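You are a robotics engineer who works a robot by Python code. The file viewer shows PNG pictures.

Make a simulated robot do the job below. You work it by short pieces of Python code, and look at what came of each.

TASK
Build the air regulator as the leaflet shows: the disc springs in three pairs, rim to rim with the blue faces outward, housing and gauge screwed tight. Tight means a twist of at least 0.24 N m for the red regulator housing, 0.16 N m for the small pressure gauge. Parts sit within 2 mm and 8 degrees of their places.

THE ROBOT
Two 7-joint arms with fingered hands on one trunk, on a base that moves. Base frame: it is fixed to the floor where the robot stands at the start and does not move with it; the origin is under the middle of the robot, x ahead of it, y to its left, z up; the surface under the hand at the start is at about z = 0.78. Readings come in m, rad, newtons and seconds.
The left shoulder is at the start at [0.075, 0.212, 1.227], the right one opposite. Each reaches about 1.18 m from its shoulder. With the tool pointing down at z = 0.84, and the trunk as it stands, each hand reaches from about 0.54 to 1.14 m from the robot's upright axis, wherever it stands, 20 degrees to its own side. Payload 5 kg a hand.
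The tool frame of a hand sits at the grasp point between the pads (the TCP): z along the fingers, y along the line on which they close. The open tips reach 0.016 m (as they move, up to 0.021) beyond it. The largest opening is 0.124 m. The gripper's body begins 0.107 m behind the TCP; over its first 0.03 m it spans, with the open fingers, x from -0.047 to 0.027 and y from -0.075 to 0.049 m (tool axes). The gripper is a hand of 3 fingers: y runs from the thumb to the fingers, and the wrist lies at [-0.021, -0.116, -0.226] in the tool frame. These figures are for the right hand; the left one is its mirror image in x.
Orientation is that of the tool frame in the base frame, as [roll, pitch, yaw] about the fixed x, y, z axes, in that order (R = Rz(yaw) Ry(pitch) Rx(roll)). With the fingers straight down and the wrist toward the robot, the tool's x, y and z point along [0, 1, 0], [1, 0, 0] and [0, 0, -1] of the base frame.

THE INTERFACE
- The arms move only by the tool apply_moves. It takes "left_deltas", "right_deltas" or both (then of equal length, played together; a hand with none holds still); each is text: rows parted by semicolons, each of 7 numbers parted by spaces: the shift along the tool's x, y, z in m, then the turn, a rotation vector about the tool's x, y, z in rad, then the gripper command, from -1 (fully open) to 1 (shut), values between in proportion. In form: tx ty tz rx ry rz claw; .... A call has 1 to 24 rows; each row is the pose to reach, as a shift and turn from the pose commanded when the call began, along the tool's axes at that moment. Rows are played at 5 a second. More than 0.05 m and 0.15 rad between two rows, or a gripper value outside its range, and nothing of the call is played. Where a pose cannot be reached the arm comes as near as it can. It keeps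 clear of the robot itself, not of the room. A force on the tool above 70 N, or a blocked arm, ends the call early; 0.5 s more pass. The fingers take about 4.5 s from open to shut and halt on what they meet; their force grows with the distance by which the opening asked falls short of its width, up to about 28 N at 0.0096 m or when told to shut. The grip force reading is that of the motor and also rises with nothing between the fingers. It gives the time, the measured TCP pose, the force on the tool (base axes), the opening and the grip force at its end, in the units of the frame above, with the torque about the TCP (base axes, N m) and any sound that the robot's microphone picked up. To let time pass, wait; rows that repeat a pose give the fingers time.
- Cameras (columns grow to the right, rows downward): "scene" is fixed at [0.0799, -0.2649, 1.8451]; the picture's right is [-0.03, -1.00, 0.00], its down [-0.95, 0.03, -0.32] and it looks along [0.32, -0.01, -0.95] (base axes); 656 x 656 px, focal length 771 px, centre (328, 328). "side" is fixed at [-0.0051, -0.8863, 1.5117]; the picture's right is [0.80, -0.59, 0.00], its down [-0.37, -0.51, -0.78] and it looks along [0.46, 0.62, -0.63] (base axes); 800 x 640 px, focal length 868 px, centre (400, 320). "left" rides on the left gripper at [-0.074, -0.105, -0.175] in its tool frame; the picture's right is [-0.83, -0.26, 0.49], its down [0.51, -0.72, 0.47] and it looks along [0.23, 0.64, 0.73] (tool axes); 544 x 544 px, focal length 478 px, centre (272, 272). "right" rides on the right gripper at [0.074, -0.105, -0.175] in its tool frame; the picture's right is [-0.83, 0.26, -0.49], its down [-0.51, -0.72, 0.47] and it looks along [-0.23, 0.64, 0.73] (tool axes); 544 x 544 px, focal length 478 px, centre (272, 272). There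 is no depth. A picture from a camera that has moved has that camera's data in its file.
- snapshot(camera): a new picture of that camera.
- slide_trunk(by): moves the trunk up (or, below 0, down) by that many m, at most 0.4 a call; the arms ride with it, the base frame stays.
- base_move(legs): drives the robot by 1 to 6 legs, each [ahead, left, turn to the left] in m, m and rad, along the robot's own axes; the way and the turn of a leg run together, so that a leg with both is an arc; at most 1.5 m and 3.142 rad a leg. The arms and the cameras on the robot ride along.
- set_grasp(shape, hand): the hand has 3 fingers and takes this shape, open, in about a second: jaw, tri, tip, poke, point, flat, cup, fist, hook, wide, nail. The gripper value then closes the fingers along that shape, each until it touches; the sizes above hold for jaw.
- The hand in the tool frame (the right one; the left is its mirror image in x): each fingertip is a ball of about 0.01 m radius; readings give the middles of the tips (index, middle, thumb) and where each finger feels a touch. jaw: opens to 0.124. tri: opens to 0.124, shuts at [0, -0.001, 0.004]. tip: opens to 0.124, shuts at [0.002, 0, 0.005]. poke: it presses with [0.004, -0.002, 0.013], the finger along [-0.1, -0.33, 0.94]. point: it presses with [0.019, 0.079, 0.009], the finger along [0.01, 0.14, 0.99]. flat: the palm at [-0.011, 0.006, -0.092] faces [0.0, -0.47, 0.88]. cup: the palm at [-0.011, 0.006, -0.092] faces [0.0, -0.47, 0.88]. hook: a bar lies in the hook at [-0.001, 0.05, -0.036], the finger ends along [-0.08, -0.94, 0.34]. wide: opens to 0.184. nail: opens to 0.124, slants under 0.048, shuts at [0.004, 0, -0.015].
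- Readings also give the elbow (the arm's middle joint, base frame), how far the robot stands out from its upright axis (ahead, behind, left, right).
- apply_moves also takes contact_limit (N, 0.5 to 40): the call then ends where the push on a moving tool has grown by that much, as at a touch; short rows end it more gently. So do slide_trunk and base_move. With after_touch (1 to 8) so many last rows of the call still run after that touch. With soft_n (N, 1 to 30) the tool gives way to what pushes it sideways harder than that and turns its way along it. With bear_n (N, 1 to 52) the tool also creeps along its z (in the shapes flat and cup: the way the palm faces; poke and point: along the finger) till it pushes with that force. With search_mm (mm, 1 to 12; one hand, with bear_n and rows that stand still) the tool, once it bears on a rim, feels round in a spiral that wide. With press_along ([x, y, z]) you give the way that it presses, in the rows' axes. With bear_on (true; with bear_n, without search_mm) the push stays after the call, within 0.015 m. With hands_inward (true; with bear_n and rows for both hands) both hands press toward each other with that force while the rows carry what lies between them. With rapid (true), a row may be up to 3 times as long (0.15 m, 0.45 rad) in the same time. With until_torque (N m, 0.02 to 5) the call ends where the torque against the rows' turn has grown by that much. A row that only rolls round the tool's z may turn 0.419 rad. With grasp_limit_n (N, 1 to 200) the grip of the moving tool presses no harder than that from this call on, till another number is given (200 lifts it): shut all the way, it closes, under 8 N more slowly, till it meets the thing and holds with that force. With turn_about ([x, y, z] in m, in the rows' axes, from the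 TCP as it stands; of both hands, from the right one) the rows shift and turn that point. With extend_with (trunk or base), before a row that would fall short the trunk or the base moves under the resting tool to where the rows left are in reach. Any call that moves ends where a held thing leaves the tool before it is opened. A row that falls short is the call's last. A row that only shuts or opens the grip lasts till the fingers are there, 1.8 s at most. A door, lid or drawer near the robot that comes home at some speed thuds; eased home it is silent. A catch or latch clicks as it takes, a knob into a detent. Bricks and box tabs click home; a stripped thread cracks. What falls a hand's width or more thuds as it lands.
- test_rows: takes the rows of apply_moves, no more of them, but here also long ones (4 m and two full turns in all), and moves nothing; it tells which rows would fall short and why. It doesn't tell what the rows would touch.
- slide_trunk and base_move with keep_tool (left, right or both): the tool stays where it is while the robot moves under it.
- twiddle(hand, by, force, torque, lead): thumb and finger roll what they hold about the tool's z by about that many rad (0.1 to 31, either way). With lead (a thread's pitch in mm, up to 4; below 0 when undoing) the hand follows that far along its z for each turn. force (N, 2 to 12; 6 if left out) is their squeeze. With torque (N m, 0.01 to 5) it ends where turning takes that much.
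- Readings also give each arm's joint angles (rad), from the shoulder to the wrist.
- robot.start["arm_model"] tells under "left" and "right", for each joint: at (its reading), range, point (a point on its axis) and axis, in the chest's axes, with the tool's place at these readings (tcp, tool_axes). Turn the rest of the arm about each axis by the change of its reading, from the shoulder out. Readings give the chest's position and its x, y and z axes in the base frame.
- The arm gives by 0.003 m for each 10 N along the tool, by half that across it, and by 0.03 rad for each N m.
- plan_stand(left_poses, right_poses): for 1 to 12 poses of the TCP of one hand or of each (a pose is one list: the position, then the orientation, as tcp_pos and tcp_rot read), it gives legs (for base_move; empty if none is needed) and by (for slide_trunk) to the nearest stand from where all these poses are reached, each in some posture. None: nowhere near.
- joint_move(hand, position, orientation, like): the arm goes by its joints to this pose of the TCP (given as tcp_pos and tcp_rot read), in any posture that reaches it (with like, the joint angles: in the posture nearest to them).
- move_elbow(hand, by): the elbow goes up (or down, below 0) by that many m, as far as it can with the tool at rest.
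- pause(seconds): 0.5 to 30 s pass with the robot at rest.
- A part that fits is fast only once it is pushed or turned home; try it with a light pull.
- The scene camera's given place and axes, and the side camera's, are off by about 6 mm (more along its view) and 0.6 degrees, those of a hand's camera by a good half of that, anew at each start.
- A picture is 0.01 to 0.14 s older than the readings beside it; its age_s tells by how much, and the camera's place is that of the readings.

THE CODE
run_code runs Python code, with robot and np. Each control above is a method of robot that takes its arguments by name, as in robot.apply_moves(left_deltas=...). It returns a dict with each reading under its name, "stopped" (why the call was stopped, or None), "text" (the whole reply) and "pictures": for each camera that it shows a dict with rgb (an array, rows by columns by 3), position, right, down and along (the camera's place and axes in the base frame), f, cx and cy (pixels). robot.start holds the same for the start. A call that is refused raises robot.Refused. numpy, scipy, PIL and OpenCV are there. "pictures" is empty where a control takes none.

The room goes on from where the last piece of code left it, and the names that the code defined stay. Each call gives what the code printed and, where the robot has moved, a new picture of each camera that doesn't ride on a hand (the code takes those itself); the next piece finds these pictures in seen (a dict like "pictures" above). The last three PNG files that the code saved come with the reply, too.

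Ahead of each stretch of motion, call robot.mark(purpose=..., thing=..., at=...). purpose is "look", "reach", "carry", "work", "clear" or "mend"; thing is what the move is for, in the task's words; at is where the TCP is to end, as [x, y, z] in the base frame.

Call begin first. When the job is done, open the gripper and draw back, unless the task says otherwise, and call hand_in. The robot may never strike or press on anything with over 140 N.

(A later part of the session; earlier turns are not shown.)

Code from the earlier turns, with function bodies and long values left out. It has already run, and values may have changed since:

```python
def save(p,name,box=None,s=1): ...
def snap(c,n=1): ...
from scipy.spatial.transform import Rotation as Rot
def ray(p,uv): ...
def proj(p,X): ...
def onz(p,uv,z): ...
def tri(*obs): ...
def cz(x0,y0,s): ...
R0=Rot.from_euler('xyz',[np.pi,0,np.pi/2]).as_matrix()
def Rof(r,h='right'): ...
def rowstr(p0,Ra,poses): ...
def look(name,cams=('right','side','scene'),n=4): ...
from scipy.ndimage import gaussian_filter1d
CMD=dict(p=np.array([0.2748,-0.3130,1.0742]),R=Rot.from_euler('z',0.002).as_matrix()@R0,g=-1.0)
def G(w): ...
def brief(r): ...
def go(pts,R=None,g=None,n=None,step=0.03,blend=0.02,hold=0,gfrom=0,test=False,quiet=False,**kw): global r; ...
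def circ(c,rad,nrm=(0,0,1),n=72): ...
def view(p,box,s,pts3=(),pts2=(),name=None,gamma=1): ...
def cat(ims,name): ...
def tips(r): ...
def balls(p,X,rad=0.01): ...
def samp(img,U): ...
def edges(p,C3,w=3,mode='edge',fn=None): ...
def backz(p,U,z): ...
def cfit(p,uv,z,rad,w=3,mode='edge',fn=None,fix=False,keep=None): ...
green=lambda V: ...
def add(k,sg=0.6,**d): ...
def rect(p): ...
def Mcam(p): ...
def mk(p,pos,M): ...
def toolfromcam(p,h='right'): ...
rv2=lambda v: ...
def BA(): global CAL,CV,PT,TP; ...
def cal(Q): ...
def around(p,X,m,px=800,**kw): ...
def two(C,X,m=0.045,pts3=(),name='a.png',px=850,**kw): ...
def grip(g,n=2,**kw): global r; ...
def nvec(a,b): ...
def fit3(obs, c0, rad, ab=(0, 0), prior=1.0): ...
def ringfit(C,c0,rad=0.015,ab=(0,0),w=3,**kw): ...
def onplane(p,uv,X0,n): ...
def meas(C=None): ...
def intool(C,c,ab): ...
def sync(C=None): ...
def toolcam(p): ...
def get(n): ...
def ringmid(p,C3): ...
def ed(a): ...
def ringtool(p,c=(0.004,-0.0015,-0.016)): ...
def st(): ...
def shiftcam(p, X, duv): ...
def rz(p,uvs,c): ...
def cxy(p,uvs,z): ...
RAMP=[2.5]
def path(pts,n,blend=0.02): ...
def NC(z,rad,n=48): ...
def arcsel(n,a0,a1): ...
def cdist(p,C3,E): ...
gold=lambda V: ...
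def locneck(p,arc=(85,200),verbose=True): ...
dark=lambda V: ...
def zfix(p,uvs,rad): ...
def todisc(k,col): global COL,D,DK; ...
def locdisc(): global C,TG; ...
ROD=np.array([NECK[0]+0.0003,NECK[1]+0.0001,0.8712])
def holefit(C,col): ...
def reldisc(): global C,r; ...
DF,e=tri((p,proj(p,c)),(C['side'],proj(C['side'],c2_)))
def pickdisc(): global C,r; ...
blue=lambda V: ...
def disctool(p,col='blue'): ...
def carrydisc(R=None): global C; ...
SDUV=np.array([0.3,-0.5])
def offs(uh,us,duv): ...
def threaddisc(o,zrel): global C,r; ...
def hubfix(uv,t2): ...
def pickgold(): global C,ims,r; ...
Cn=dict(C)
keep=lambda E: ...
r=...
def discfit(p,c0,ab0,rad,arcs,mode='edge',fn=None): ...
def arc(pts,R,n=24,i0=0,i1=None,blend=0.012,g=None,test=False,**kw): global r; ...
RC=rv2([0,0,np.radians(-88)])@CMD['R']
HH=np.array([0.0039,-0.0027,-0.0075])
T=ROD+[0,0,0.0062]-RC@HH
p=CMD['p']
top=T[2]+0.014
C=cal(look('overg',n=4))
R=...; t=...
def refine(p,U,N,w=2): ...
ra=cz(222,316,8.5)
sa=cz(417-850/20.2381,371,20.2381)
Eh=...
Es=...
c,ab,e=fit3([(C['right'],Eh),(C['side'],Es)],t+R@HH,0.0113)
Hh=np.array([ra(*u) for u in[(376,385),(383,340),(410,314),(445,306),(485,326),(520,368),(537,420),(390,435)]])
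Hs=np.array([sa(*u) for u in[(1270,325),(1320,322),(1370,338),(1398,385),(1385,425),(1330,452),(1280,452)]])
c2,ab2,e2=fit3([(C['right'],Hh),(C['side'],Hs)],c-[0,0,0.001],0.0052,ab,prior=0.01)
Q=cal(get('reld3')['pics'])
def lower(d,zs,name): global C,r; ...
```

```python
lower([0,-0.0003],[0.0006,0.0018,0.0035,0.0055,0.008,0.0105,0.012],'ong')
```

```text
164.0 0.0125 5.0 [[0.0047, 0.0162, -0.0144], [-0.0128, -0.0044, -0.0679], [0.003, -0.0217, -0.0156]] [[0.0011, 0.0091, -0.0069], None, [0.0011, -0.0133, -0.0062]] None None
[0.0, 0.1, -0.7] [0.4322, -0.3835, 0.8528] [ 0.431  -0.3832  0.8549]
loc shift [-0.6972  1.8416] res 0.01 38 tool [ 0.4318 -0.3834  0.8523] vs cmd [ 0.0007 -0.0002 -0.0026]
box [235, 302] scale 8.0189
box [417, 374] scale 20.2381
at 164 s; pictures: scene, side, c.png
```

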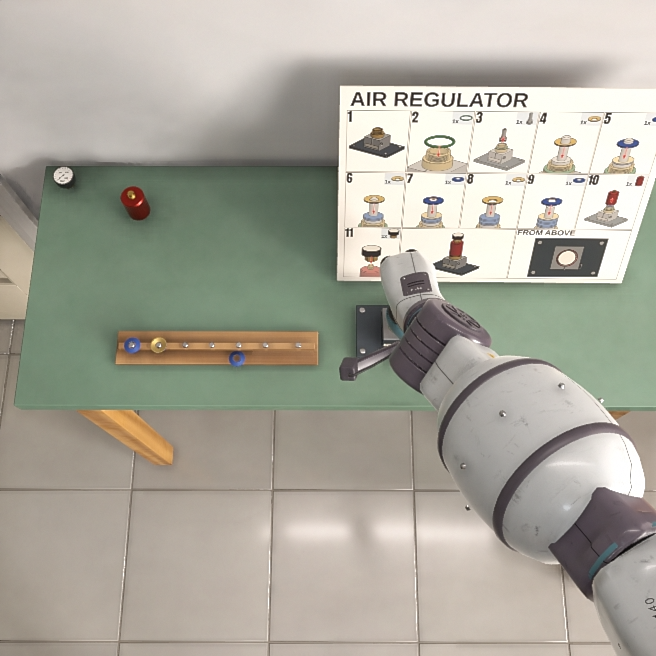

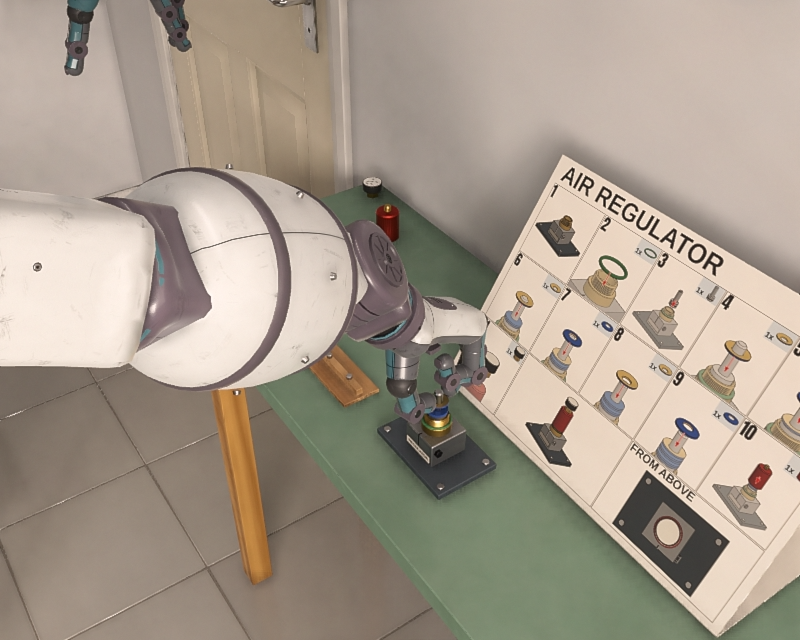

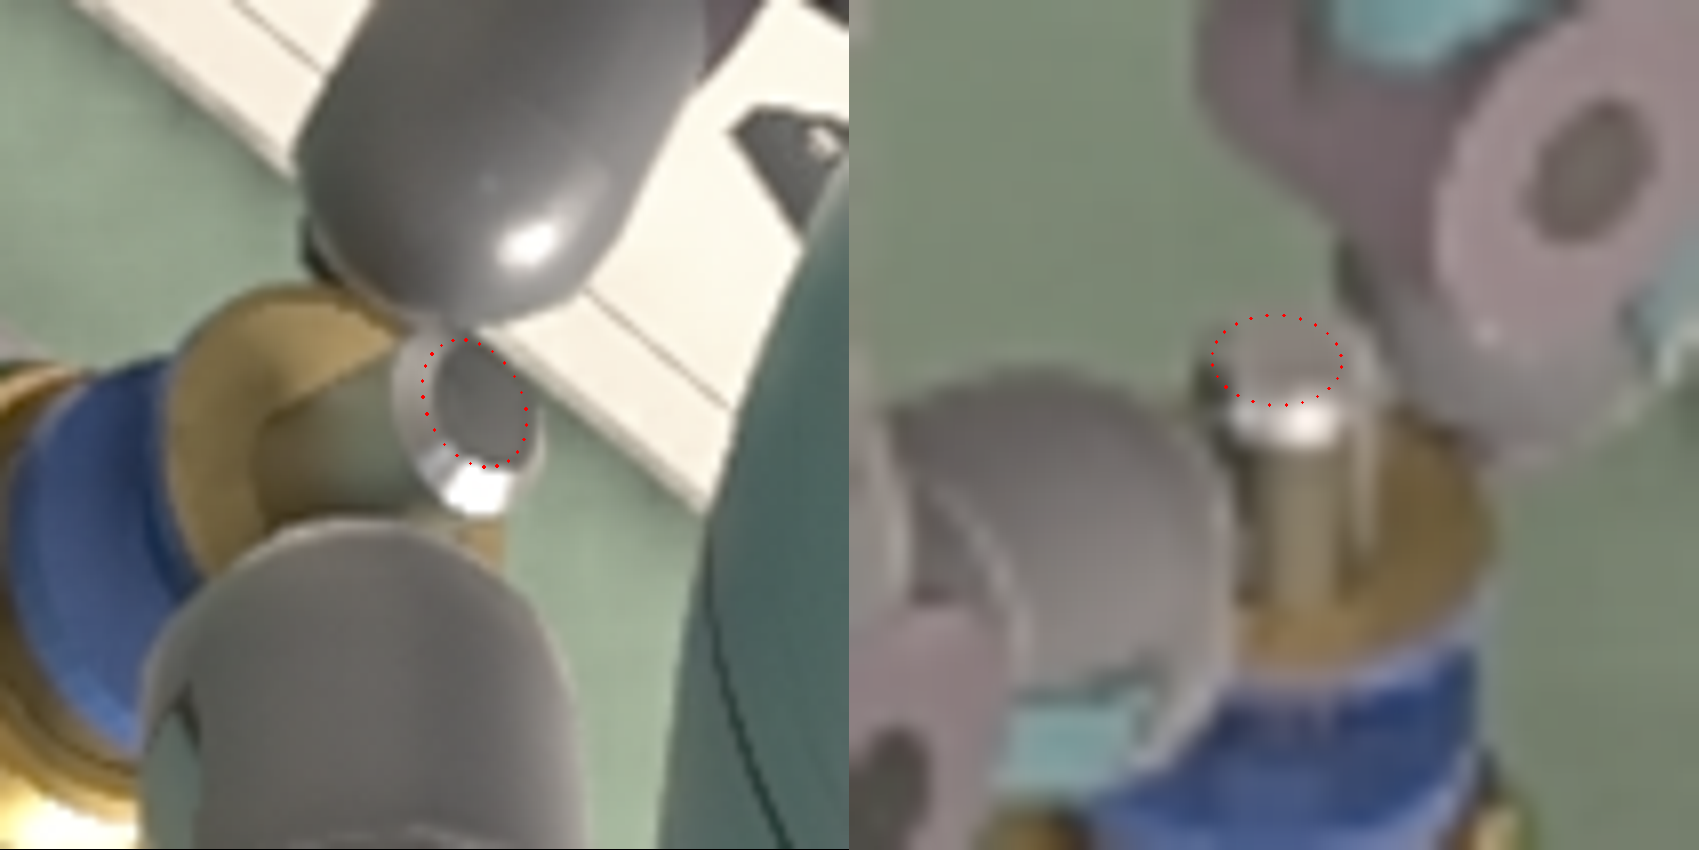

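```python
robot.mark(purpose='clear',thing='disc spring, gold face up',at=CMD['p'].tolist())
r=robot.apply_moves(right_deltas='0 0 0 0 0 0 %.5f'%G(0.028));CMD['g']=G(0.028);st()
C=cal(look('relg',n=3));C['right']=locneck(C['right'])
two(C,ROD-[0,0,0.015],m=0.03,gamma=0.7,pts3=[circ(ROD,0.0034,n=24),circ([ROD[0],ROD[1],0.8422+0.0096],0.0114,n=36)],name='a.png')
Q=cal(get('atg')['pics']);Q['right']=locneck(Q['right'],arc=(200,300))
cat([around(Q['right'],DF,0.05,800),around(C['scene'],DF,0.05,800,pts3=[circ(DF,0.0114,n=24)])],'b.png')
```

```text
165.3 0.0289 0.0 [[0.0045, 0.0244, -0.0161], [-0.0127, -0.0055, -0.058], [0.0027, -0.0256, -0.0159]] None [-0.04, -0.19, -0.15] None
loc shift [-0.6901  1.8158] res 0.05 38 tool [ 0.4316 -0.3836  0.8522] vs cmd [ 0.0006 -0.0004 -0.0027]
box [204, 294] scale 6.1594
box [410, 374] scale 15.1786
loc shift [2.2219 4.0937] res 0.09 34 tool [ 0.4892 -0.356   0.7885] vs cmd [ 0.0582  0.0271 -0.0664]
box [179, -26] scale 5.4795
box [202, 324] scale 11.4286
at 165 s; pictures: scene, side, a.png, b.png
```

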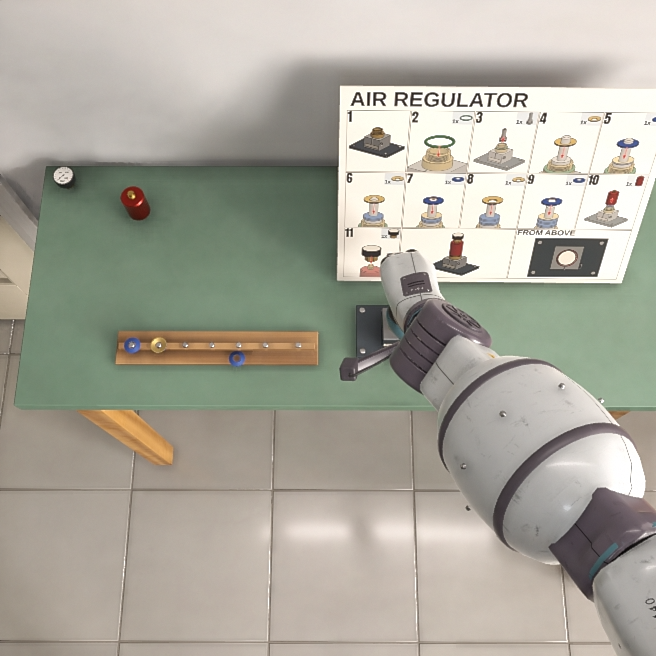

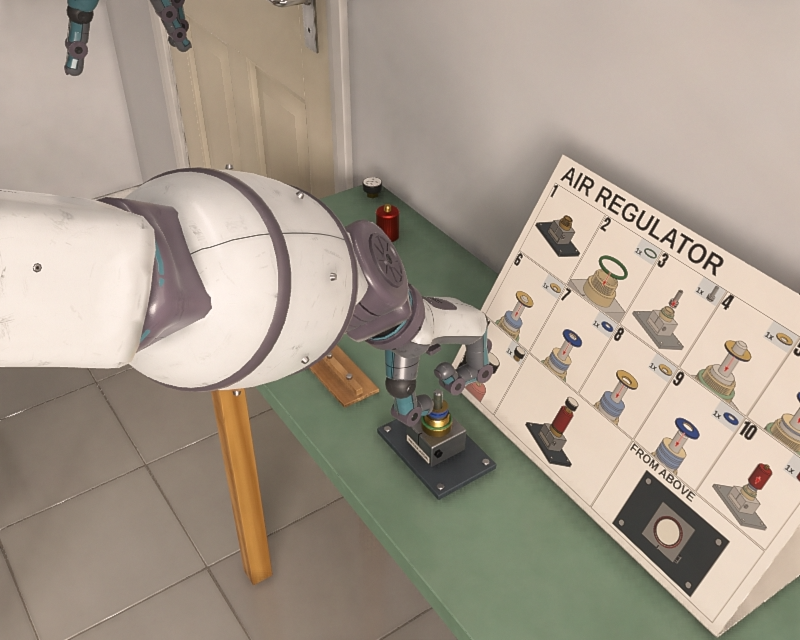

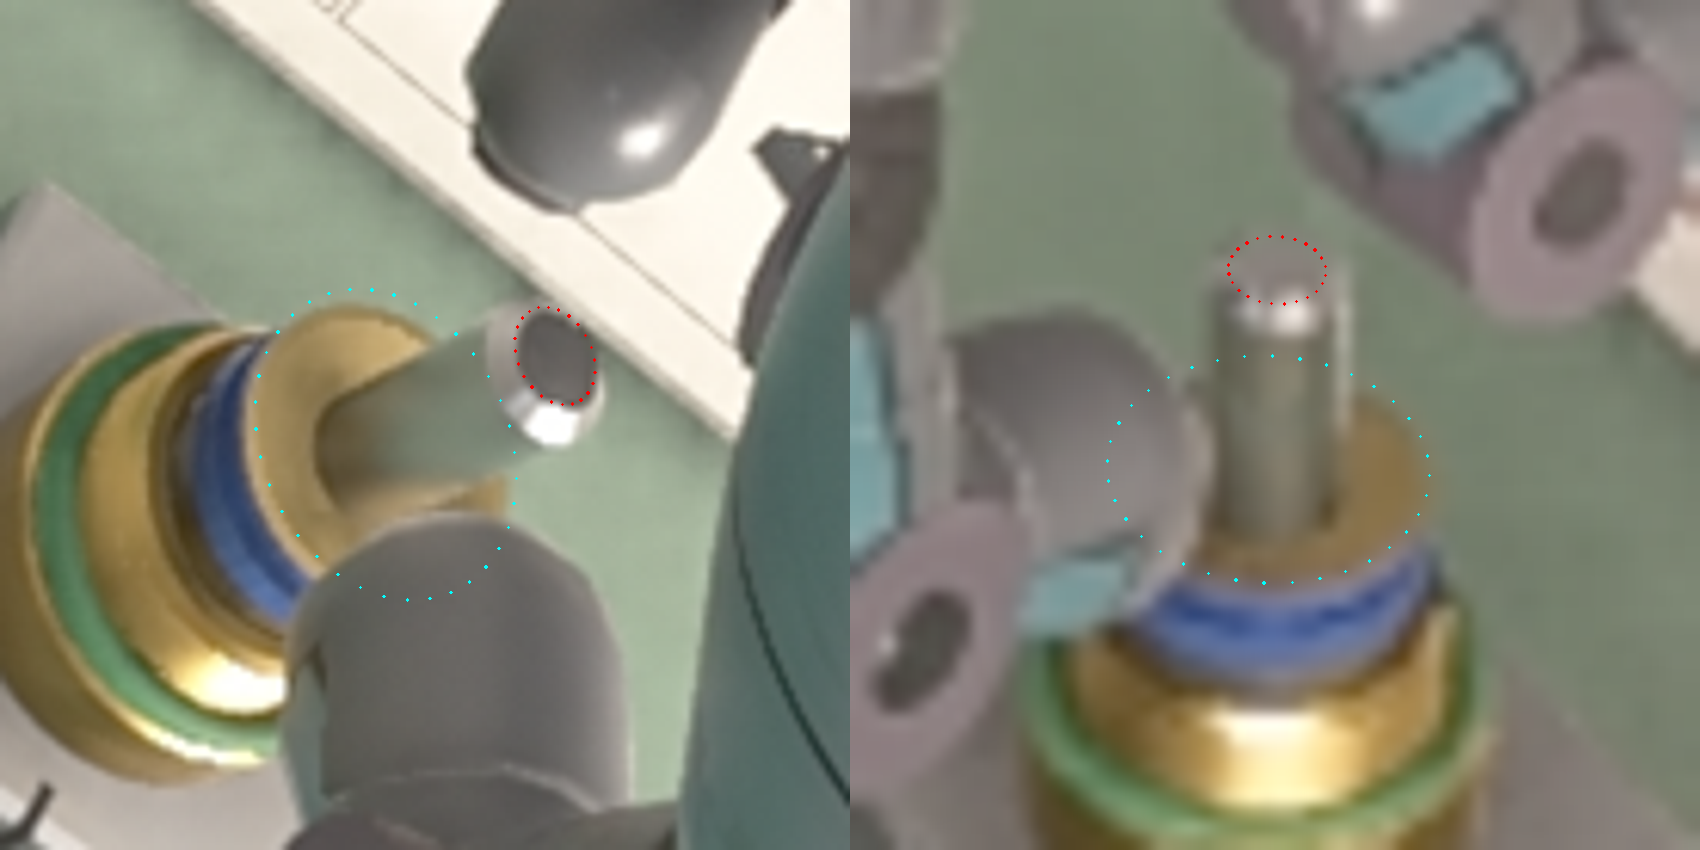

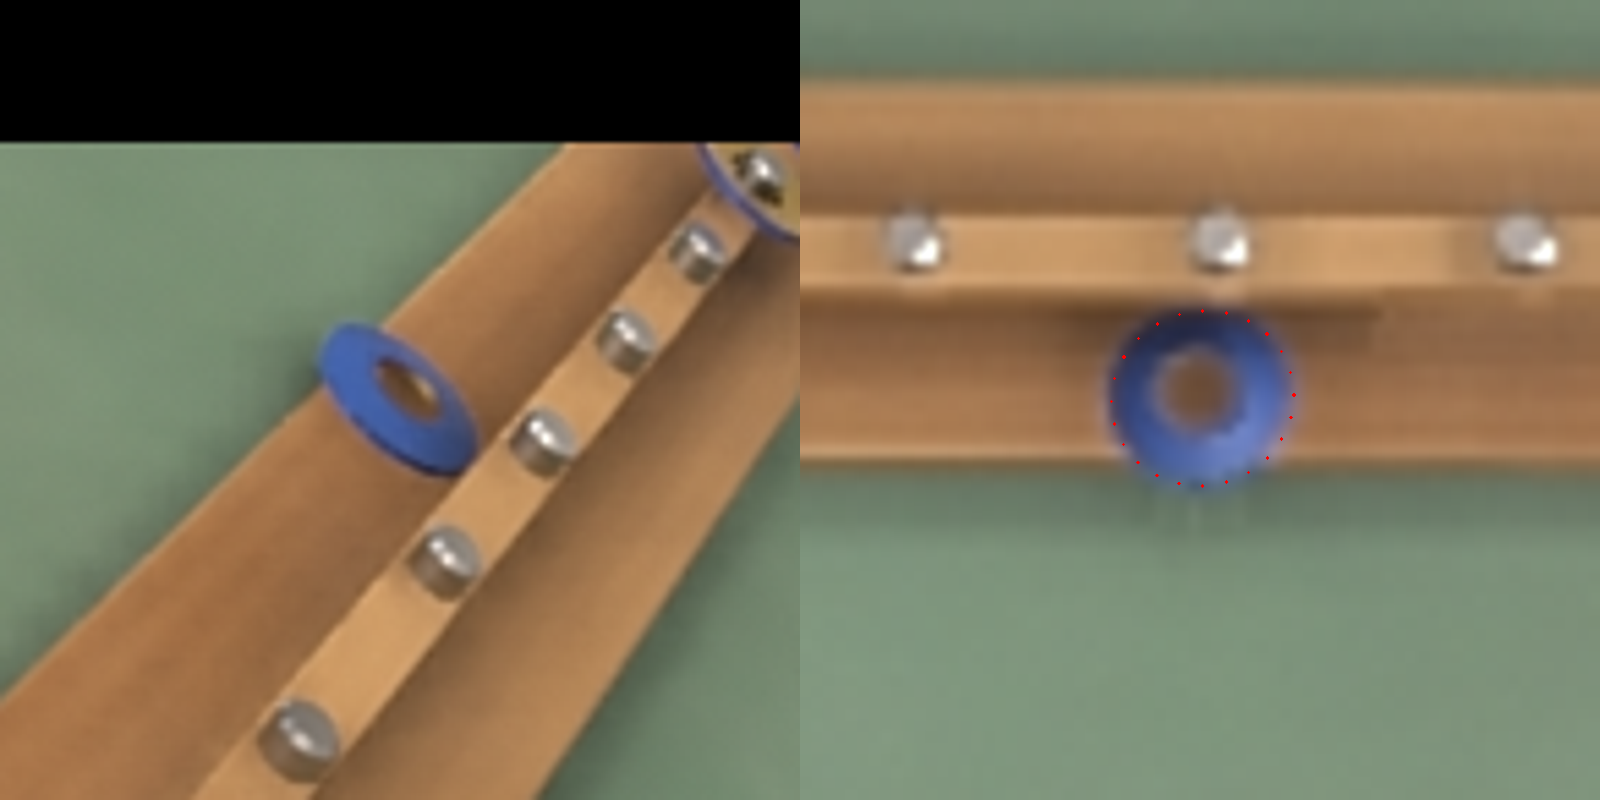

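```python
CMD['p']=CMD['p']+[0.0004,0,-0.0021]
RY=rv2([0,0,np.radians(85)])@rv2([0,-0.042,0])@R0
NP=np.array([0.0035,-0.0015,-0.005])
TF=np.array([DF[0]-0.0008,DF[1],0.785])-RY@NP
robot.mark(purpose='reach',thing='disc spring, blue face up (lying on the tray)',at=TF.tolist())
p=CMD['p']
pts=[[p[0],p[1],0.882],[p[0]-0.006,p[1]+0.05,0.884],TF+[0,-0.012,0.055],TF+[0,0,0.03],TF+[0,0,0.014]]
arc(pts,RY,n=20,i0=3,i1=18,g=G(0.032),test=True)
```

```text
[[ 0.4314 -0.3832  0.8563  0.    ]
 [ 0.4314 -0.3832  0.8669  0.    ]
 [ 0.4311 -0.3799  0.8804  0.    ]
 [ 0.4292 -0.3642  0.8828  0.0639]
 [ 0.4271 -0.3468  0.8834  0.1409]
 [ 0.4248 -0.3295  0.8827  0.229 ]
 [ 0.4223 -0.3127  0.8783  0.3262]
 [ 0.4197 -0.296   0.8736  0.4304]
 [ 0.4171 -0.2792  0.869   0.5396]
 [ 0.4145 -0.2625  0.8643  0.6519]
 [ 0.4119 -0.2458  0.8596  0.7652]
 [ 0.4094 -0.229   0.855   0.8774]
 [ 0.4068 -0.2123  0.8503  0.9867]
 [ 0.4042 -0.1955  0.8456  1.0909]
 [ 0.4016 -0.1788  0.841   1.1881]
 [ 0.3991 -0.1625  0.8358  1.2761]
 [ 0.3984 -0.1521  0.8233  1.3532]
 [ 0.3983 -0.1463  0.808   1.4171]
 [ 0.3983 -0.1457  0.7976  1.4171]
 [ 0.3983 -0.1457  0.7941  1.4171]]
every row is in reach
right fingertips at the last pose, as now bent (base frame): [[0.396, -0.122, 0.811], [0.411, -0.154, 0.852], [0.394, -0.171, 0.81]]
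at 165 s; pictures: scene, side
```

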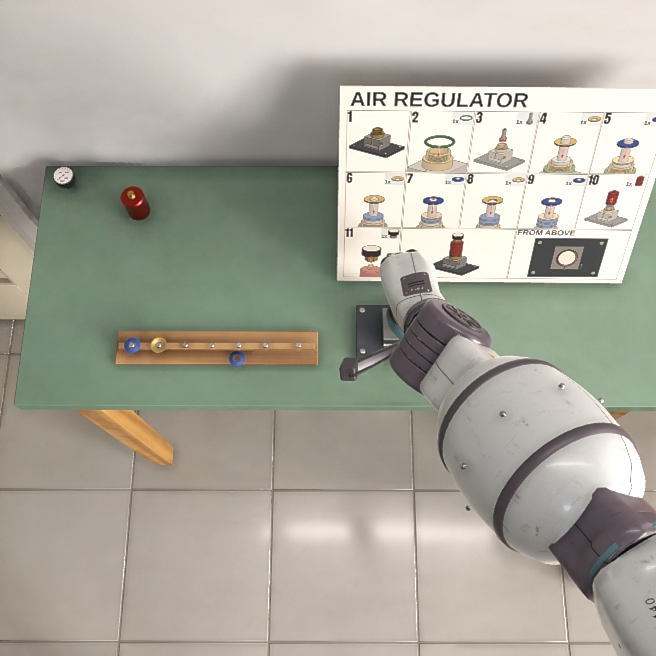

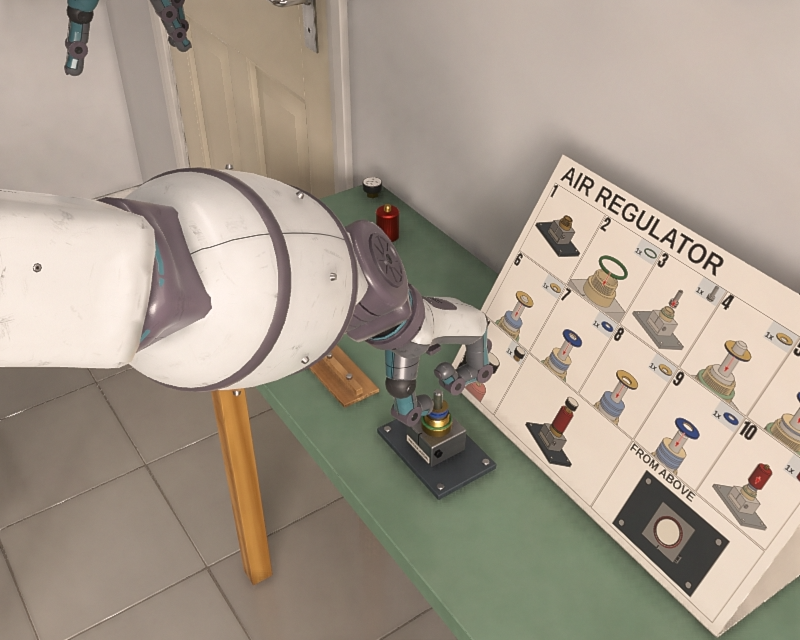

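```python
arc(pts,RY,n=20,i0=3,i1=18,g=G(0.032))
C=cal(look('atf',n=4));p=C['right'];t,R=p['tool'];print('tool',t,r['right_tcp_pos'],'cmd',CMD['p'],'rot err',Rot.from_matrix(RY.T@R).as_rotvec(),Rot.from_matrix(RY.T@Rof(r)).as_rotvec())
c,rad,E,res=cfit(p,proj(p,DF),0.786,0.0116,w=6);print(c,rad,res)
cat([around(p,DF,0.05,850,pts3=[circ(c,rad,n=36)],gamma=0.7),around(C['side'],DF,0.07,600,gamma=0.7),around(C['scene'],DF,0.07,600,gamma=0.7)],'c.png')
```

```text
169.8 0.0327 0.0 [[0.0041, 0.0258, -0.0152], [-0.0136, -0.0058, -0.0569], [0.0014, -0.0266, -0.0162]] None None None
tool [ 0.3975 -0.1441  0.7946] [0.3973, -0.1466, 0.7953] cmd [ 0.3983 -0.1457  0.7941] rot err [0.0012 0.0059 0.0036] [0.0024 0.0069 0.0026]
[ 0.3954 -0.1454  0.786 ] 0.012054295024979813 0.12749954012452985
box [154, 267] scale 3.8636
box [247, 294] scale 5.4545
box [188, 310] scale 6.1224
at 170 s; pictures: scene, side
```

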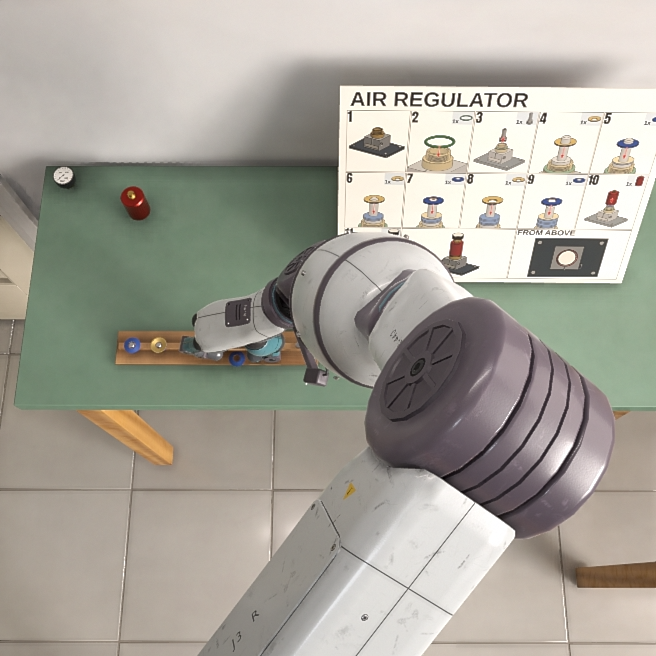

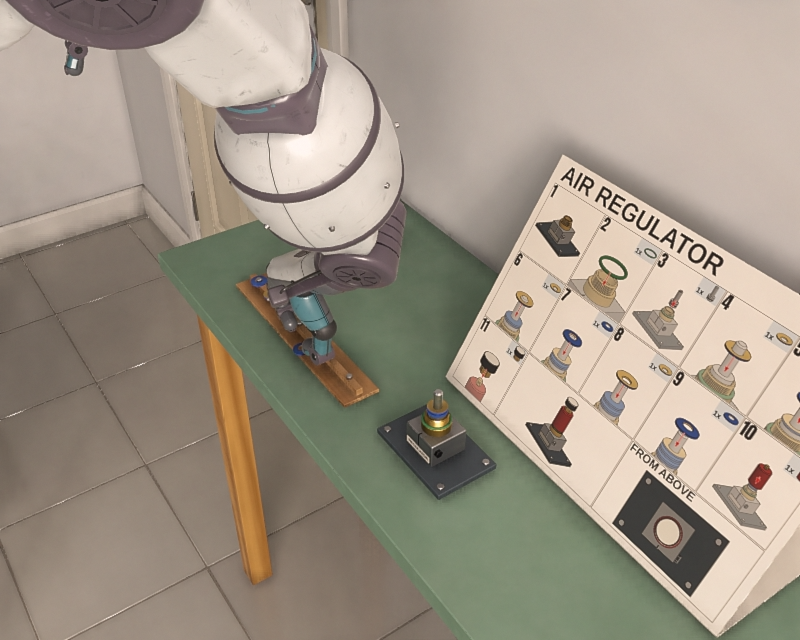

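View /workdir/runs/start0/c.png

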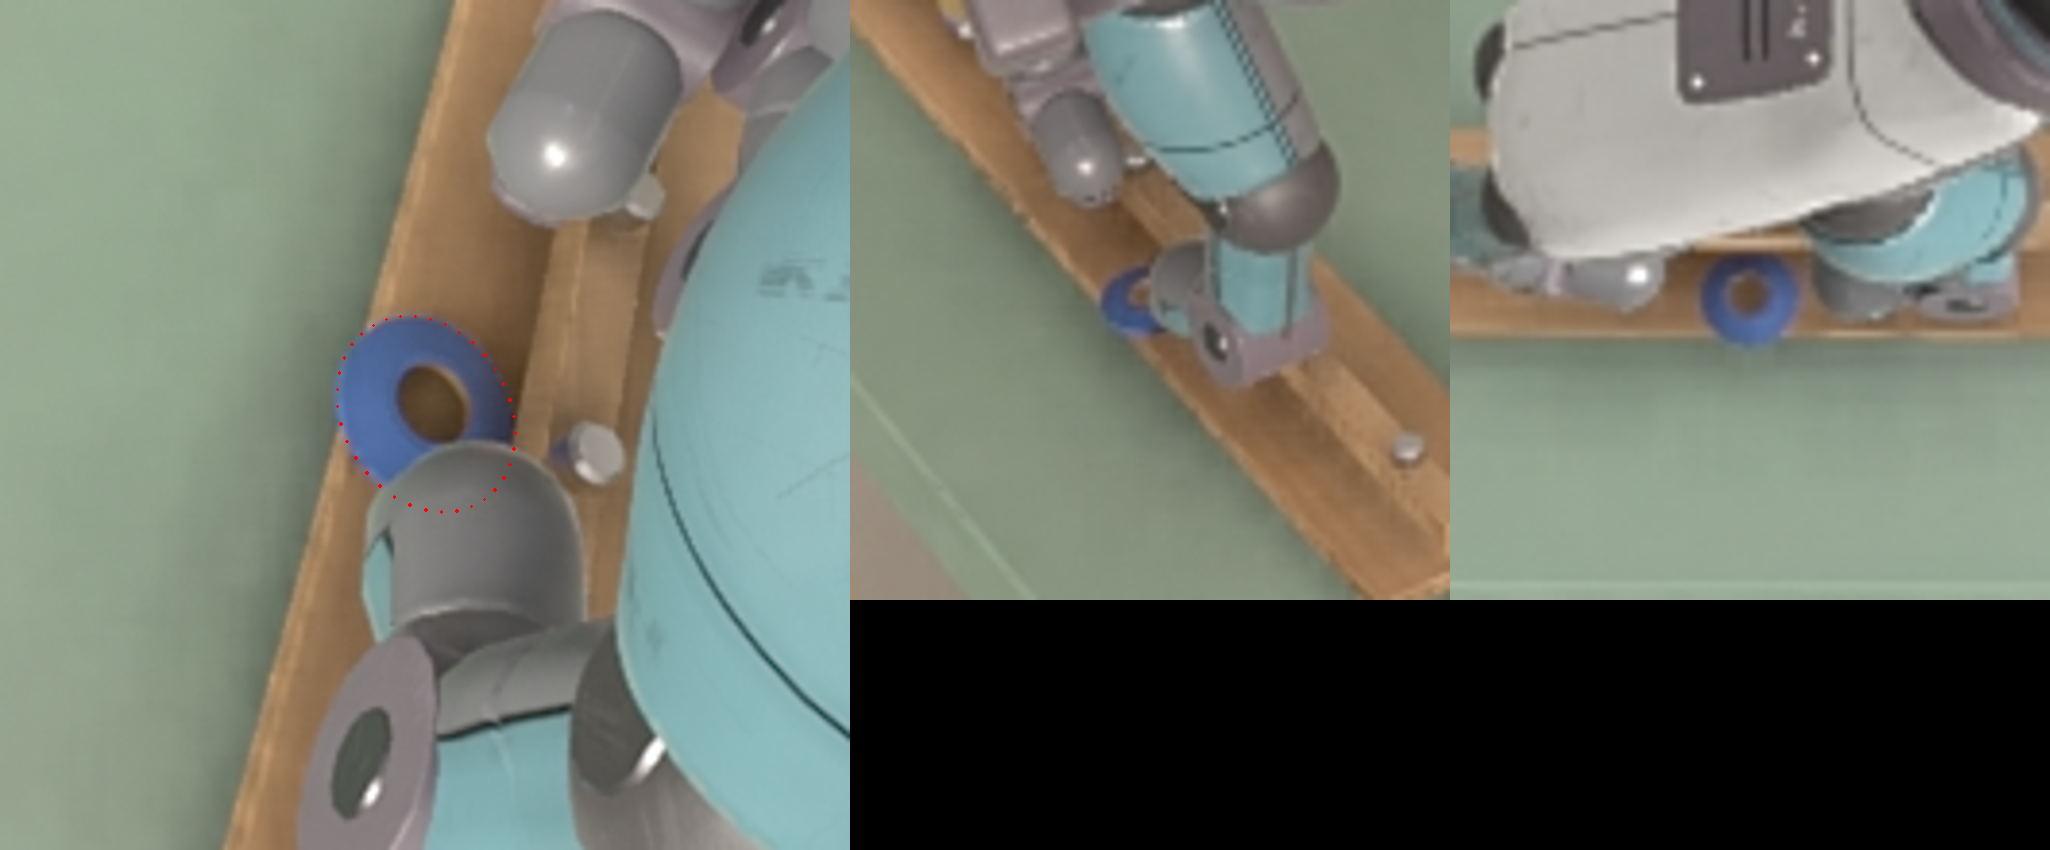

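```python
go([CMD['p']+[0.0006,0,-0.0135]],n=5,contact_limit=3,quiet=True);st();print(r['right_ft_force'])
if not r['stopped']:
    r=robot.apply_moves(right_deltas='; '.join(['0 0 0 0 0 0 %.5f'%CMD['g']]*5),bear_n=3.5);brief(r)
C=cal(look('bearf',n=3));sync(C);p=C['right'];t,R=p['tool']
c,rad,E,res=cfit(p,proj(p,DF),0.786,0.0118,w=6);print(t,c,rad,res,R.T@(c-t))
cat([around(p,DF,0.04,850,gamma=0.7),around(C['side'],DF,0.05,600,gamma=0.7),around(C['scene'],DF,0.05,600,gamma=0.7)],'a.png')
```

```text
cmd [ 0.3989 -0.1457  0.7806] meas-cmd [0.0009 0.0007 0.0014]
171.0 0.0327 0.0 [[0.0041, 0.0258, -0.0152], [-0.0136, -0.0058, -0.0569], [0.0014, -0.0266, -0.0162]] None None None
[-0.3, -0.3, 0.1]
clock: 172.2
right_tcp_pos: [0.399, -0.146, 0.78]
right_tcp_rot: [3.103, -0.005, 3.05]
right_ft_force: [0.4, -0.4, 2.6]
right_mean force: [-0.34, -0.74, 2.46]
right_moment: [-0.04, 0.03, 0.0]
right_gripper_width: 0.0326
right_gripper_force: 0.1
right_shape: nail
right_fingertips: [[0.0041, 0.0258, -0.0152], [-0.0136, -0.0058, -0.0569], [0.0021, -0.0276, -0.0169]]
right_touch: [-, -, [0.0032, -0.0263, -0.0055]]
right_joint angles: [-0.602, 2.41, 0.244, 1.735, 0.161, 0.552, 1.028]
right_elbow: [0.1751, -0.3773, 1.3626]
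right joints allow a turn about the tool's z of: [3.316, -6.283]
chest position: [-0.1816, 0.1489, 1.2357]
[ 0.3982 -0.1462  0.78  ] [ 0.3954 -0.1477  0.786 ] 0.012170750284324676 0.14123963477341225 [ 0.0027 -0.0015 -0.006 ]
box [187, 269] scale 4.6196
box [263, 310] scale 7.6923
box [202, 324] scale 8.5714
at 172 s; pictures: scene, side
```

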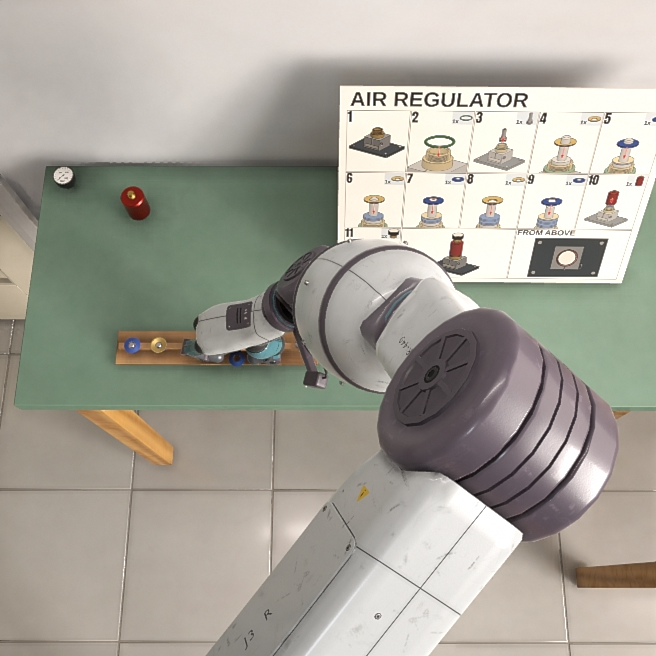

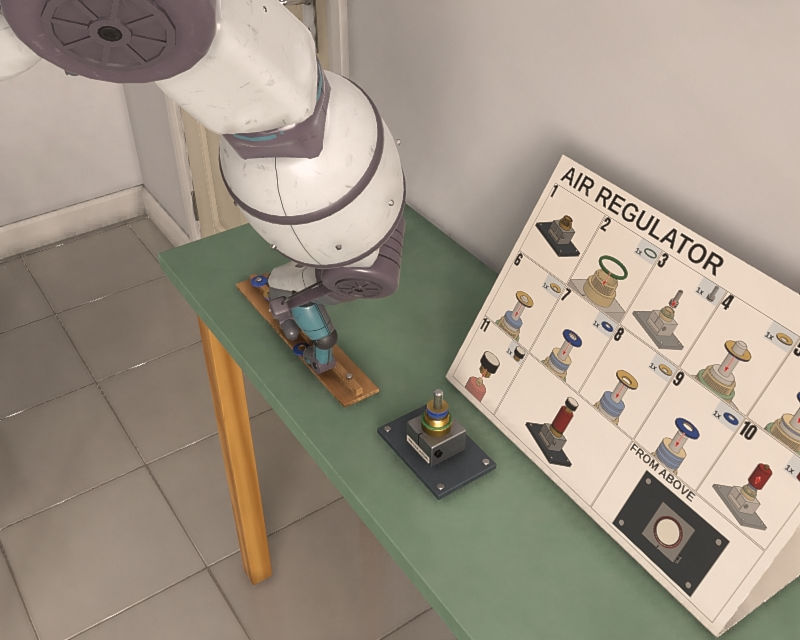

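```python
ims=[C['right']]
r=robot.apply_moves(right_deltas='; '.join(['0 0 0 0.008 0 0 %.5f'%CMD['g']]*2+['0 0 0 0.008 0 0 1']*2),bear_n=3.5,grasp_limit_n=5);CMD['g']=1;brief(r)
C=cal(look('gripf',n=3));sync(C);print(C['right']['tool'][0]);ims.append(C['right'])
cat([view(q,(230,290,320,400),7,gamma=0.6) for q in ims]+[around(C['side'],DF,0.035,770,gamma=0.6)],'g1.png')
```

```text
clock: 174.5
right_tcp_pos: [0.3989, -0.1459, 0.7799]
right_tcp_rot: [3.106, -0.008, 3.049]
right_ft_force: [0.8, -0.4, 4.8]
right_mean force: [0.13, -0.58, 3.62]
right_moment: [0.0, 0.04, -0.02]
right_gripper_width: 0.0147
right_gripper_force: 4.7
right_shape: nail
right_fingertips: [[0.0043, 0.0155, -0.0142], [-0.0121, -0.0051, -0.0645], [0.0024, -0.0208, -0.0179]]
right_touch: [[0.0052, 0.0097, -0.0052], -, [0.0038, -0.015, -0.0061]]
right_joint angles: [-0.604, 2.412, 0.244, 1.735, 0.161, 0.552, 1.028]
right_elbow: [0.1754, -0.3733, 1.3641]
right joints allow a turn about the tool's z of: [3.316, -6.283]
chest position: [-0.1816, 0.149, 1.2357]
[ 0.3981 -0.146   0.7799]
box [274, 321] scale 13.75
at 175 s; pictures: scene, side
```

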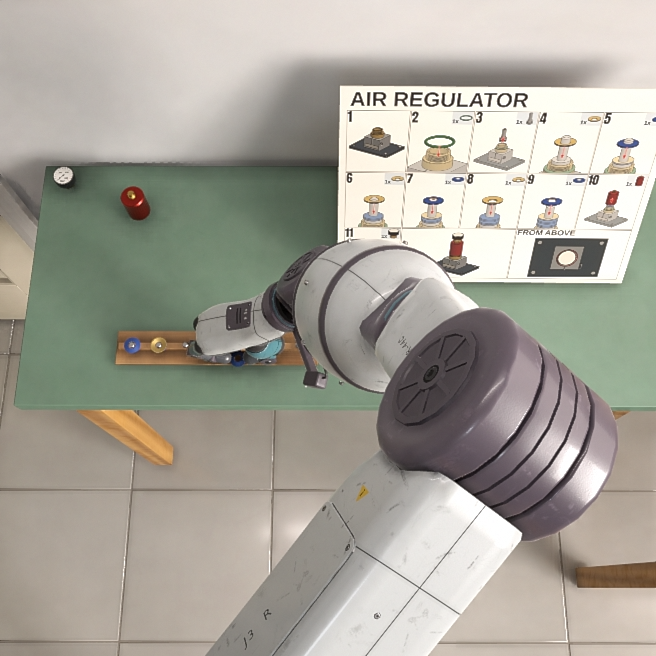

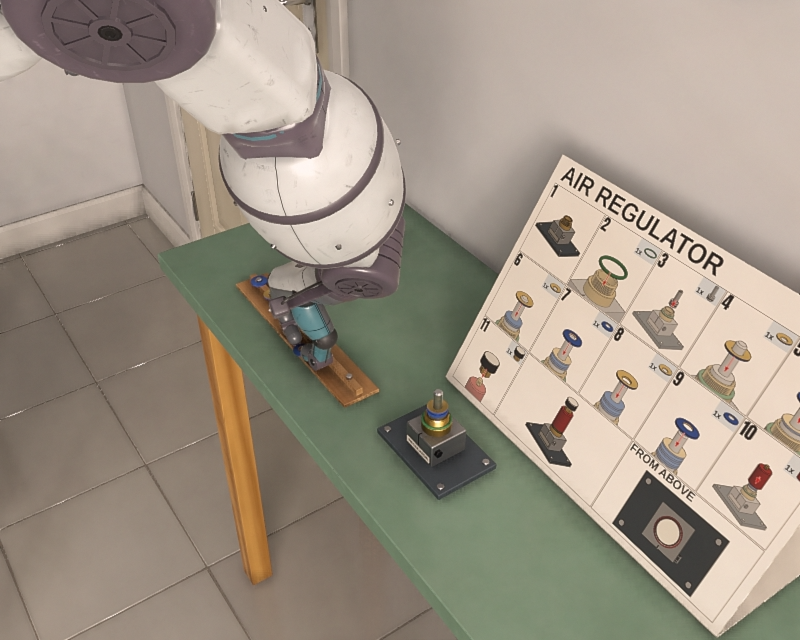

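```python
CMD['p'][2]-=0.0012
go([CMD['p']+[-0.0008,0,0.006]],n=4,quiet=True);st();print(r['right_ft_force'])
C=cal(look('liftf',n=3));ims.append(C['right']);print(C['right']['tool'][0])
if r['stopped']: sync(C)
cat([view(q,(230,290,320,400),5,gamma=0.6) for q in ims]+[around(C['side'],DF,0.035,550,gamma=0.6)],'a.png')
```

```text
cmd [ 0.3977 -0.146   0.7847] meas-cmd [ 0.0008  0.0013 -0.0004]
175.6 0.0141 2.8 [[0.0043, 0.0155, -0.0142], [-0.0117, -0.0044, -0.0661], [0.0024, -0.0208, -0.0179]] [[0.0023, 0.0089, -0.0056], None, [0.0046, -0.0134, -0.0065]] None None
[-0.2, 1.1, 0.4]
[ 0.3979 -0.145   0.7848]
box [274, 321] scale 9.8214
at 176 s; pictures: scene, side, a.png
```

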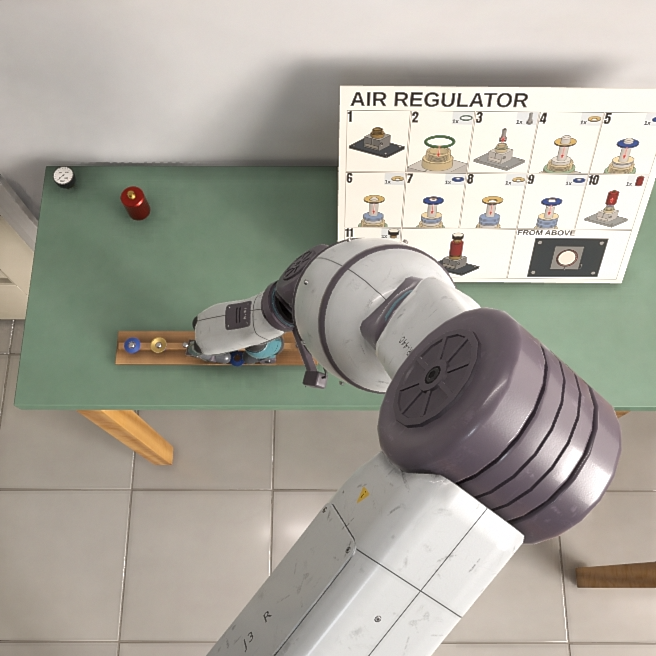

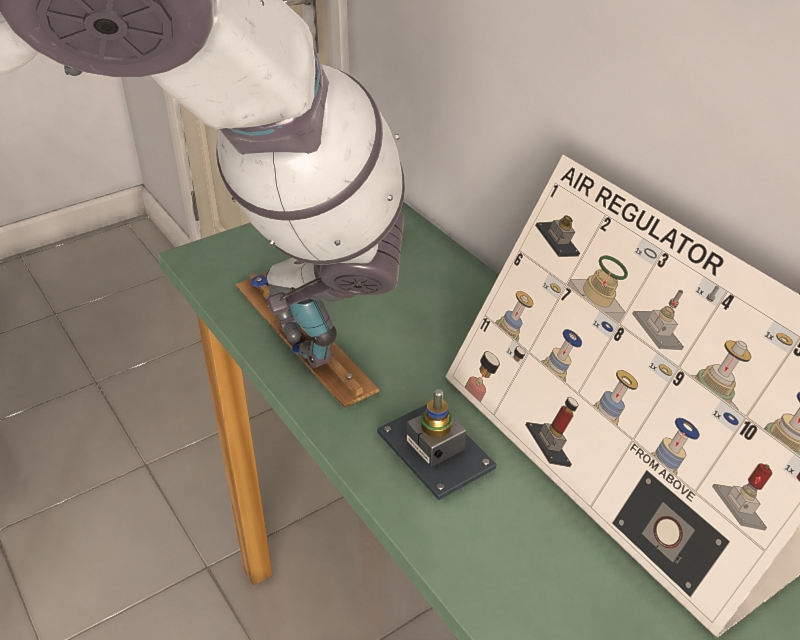

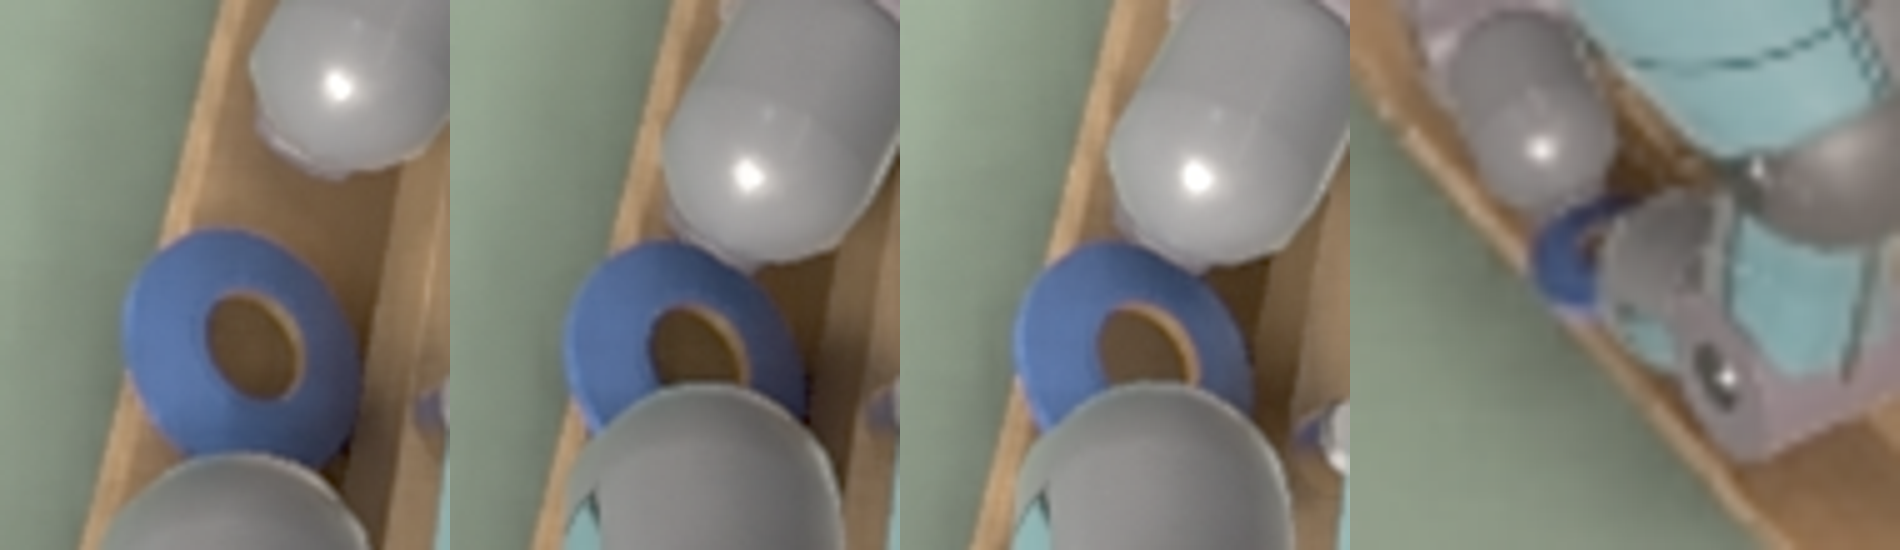

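```python
RC=rv2([0,0,np.radians(-81)])@CMD['R']
HH=np.array([0.0037,-0.0020,-0.0058])
T=ROD+[0,0,0.002]-RC@HH
robot.mark(purpose='carry',thing='disc spring, blue face up',at=(T-[0,0,0.014]).tolist())
p=CMD['p'];top=T[2]+0.016
RAMP[0]=5
arc([p+[-0.001,0,0.03],p+[0.003,-0.03,0.065],[T[0]-0.004,T[1]+0.06,top],[T[0],T[1],top],T],RC,i0=4,i1=21)
RAMP[0]=2.5
C=cal(look('overf',n=4))
if r['stopped']: sync(C);two(C,CMD['p'],m=0.06,gamma=0.7)
else:
    C['right']=locneck(C['right']);t,R=C['right']['tool'];print(r['right_tcp_pos'],t+R@HH-ROD)
    two(C,ROD,m=0.022,pts3=[circ(t+R@HH,0.0114,n=36),circ(ROD,0.0034,n=24)],gamma=0.7,name='c.png')
```

```text
180.8 0.0141 3.0 [[0.0059, 0.0152, -0.0151], [-0.0121, -0.0039, -0.0639], [0.0034, -0.0211, -0.016]] [[0.0028, 0.0086, -0.0063], None, [0.0059, -0.0139, -0.005]] None None
loc shift [-0.331   0.5636] res 0.09 37 tool [ 0.4323 -0.3813  0.8672] vs cmd [ 0.0013  0.0006 -0.0002]
[0.4321, -0.3806, 0.8684] [0.0012 0.0006 0.0018]
box [224, 315] scale 8.3333
box [417, 371] scale 20.2381
at 181 s; pictures: scene, side, c.png
```

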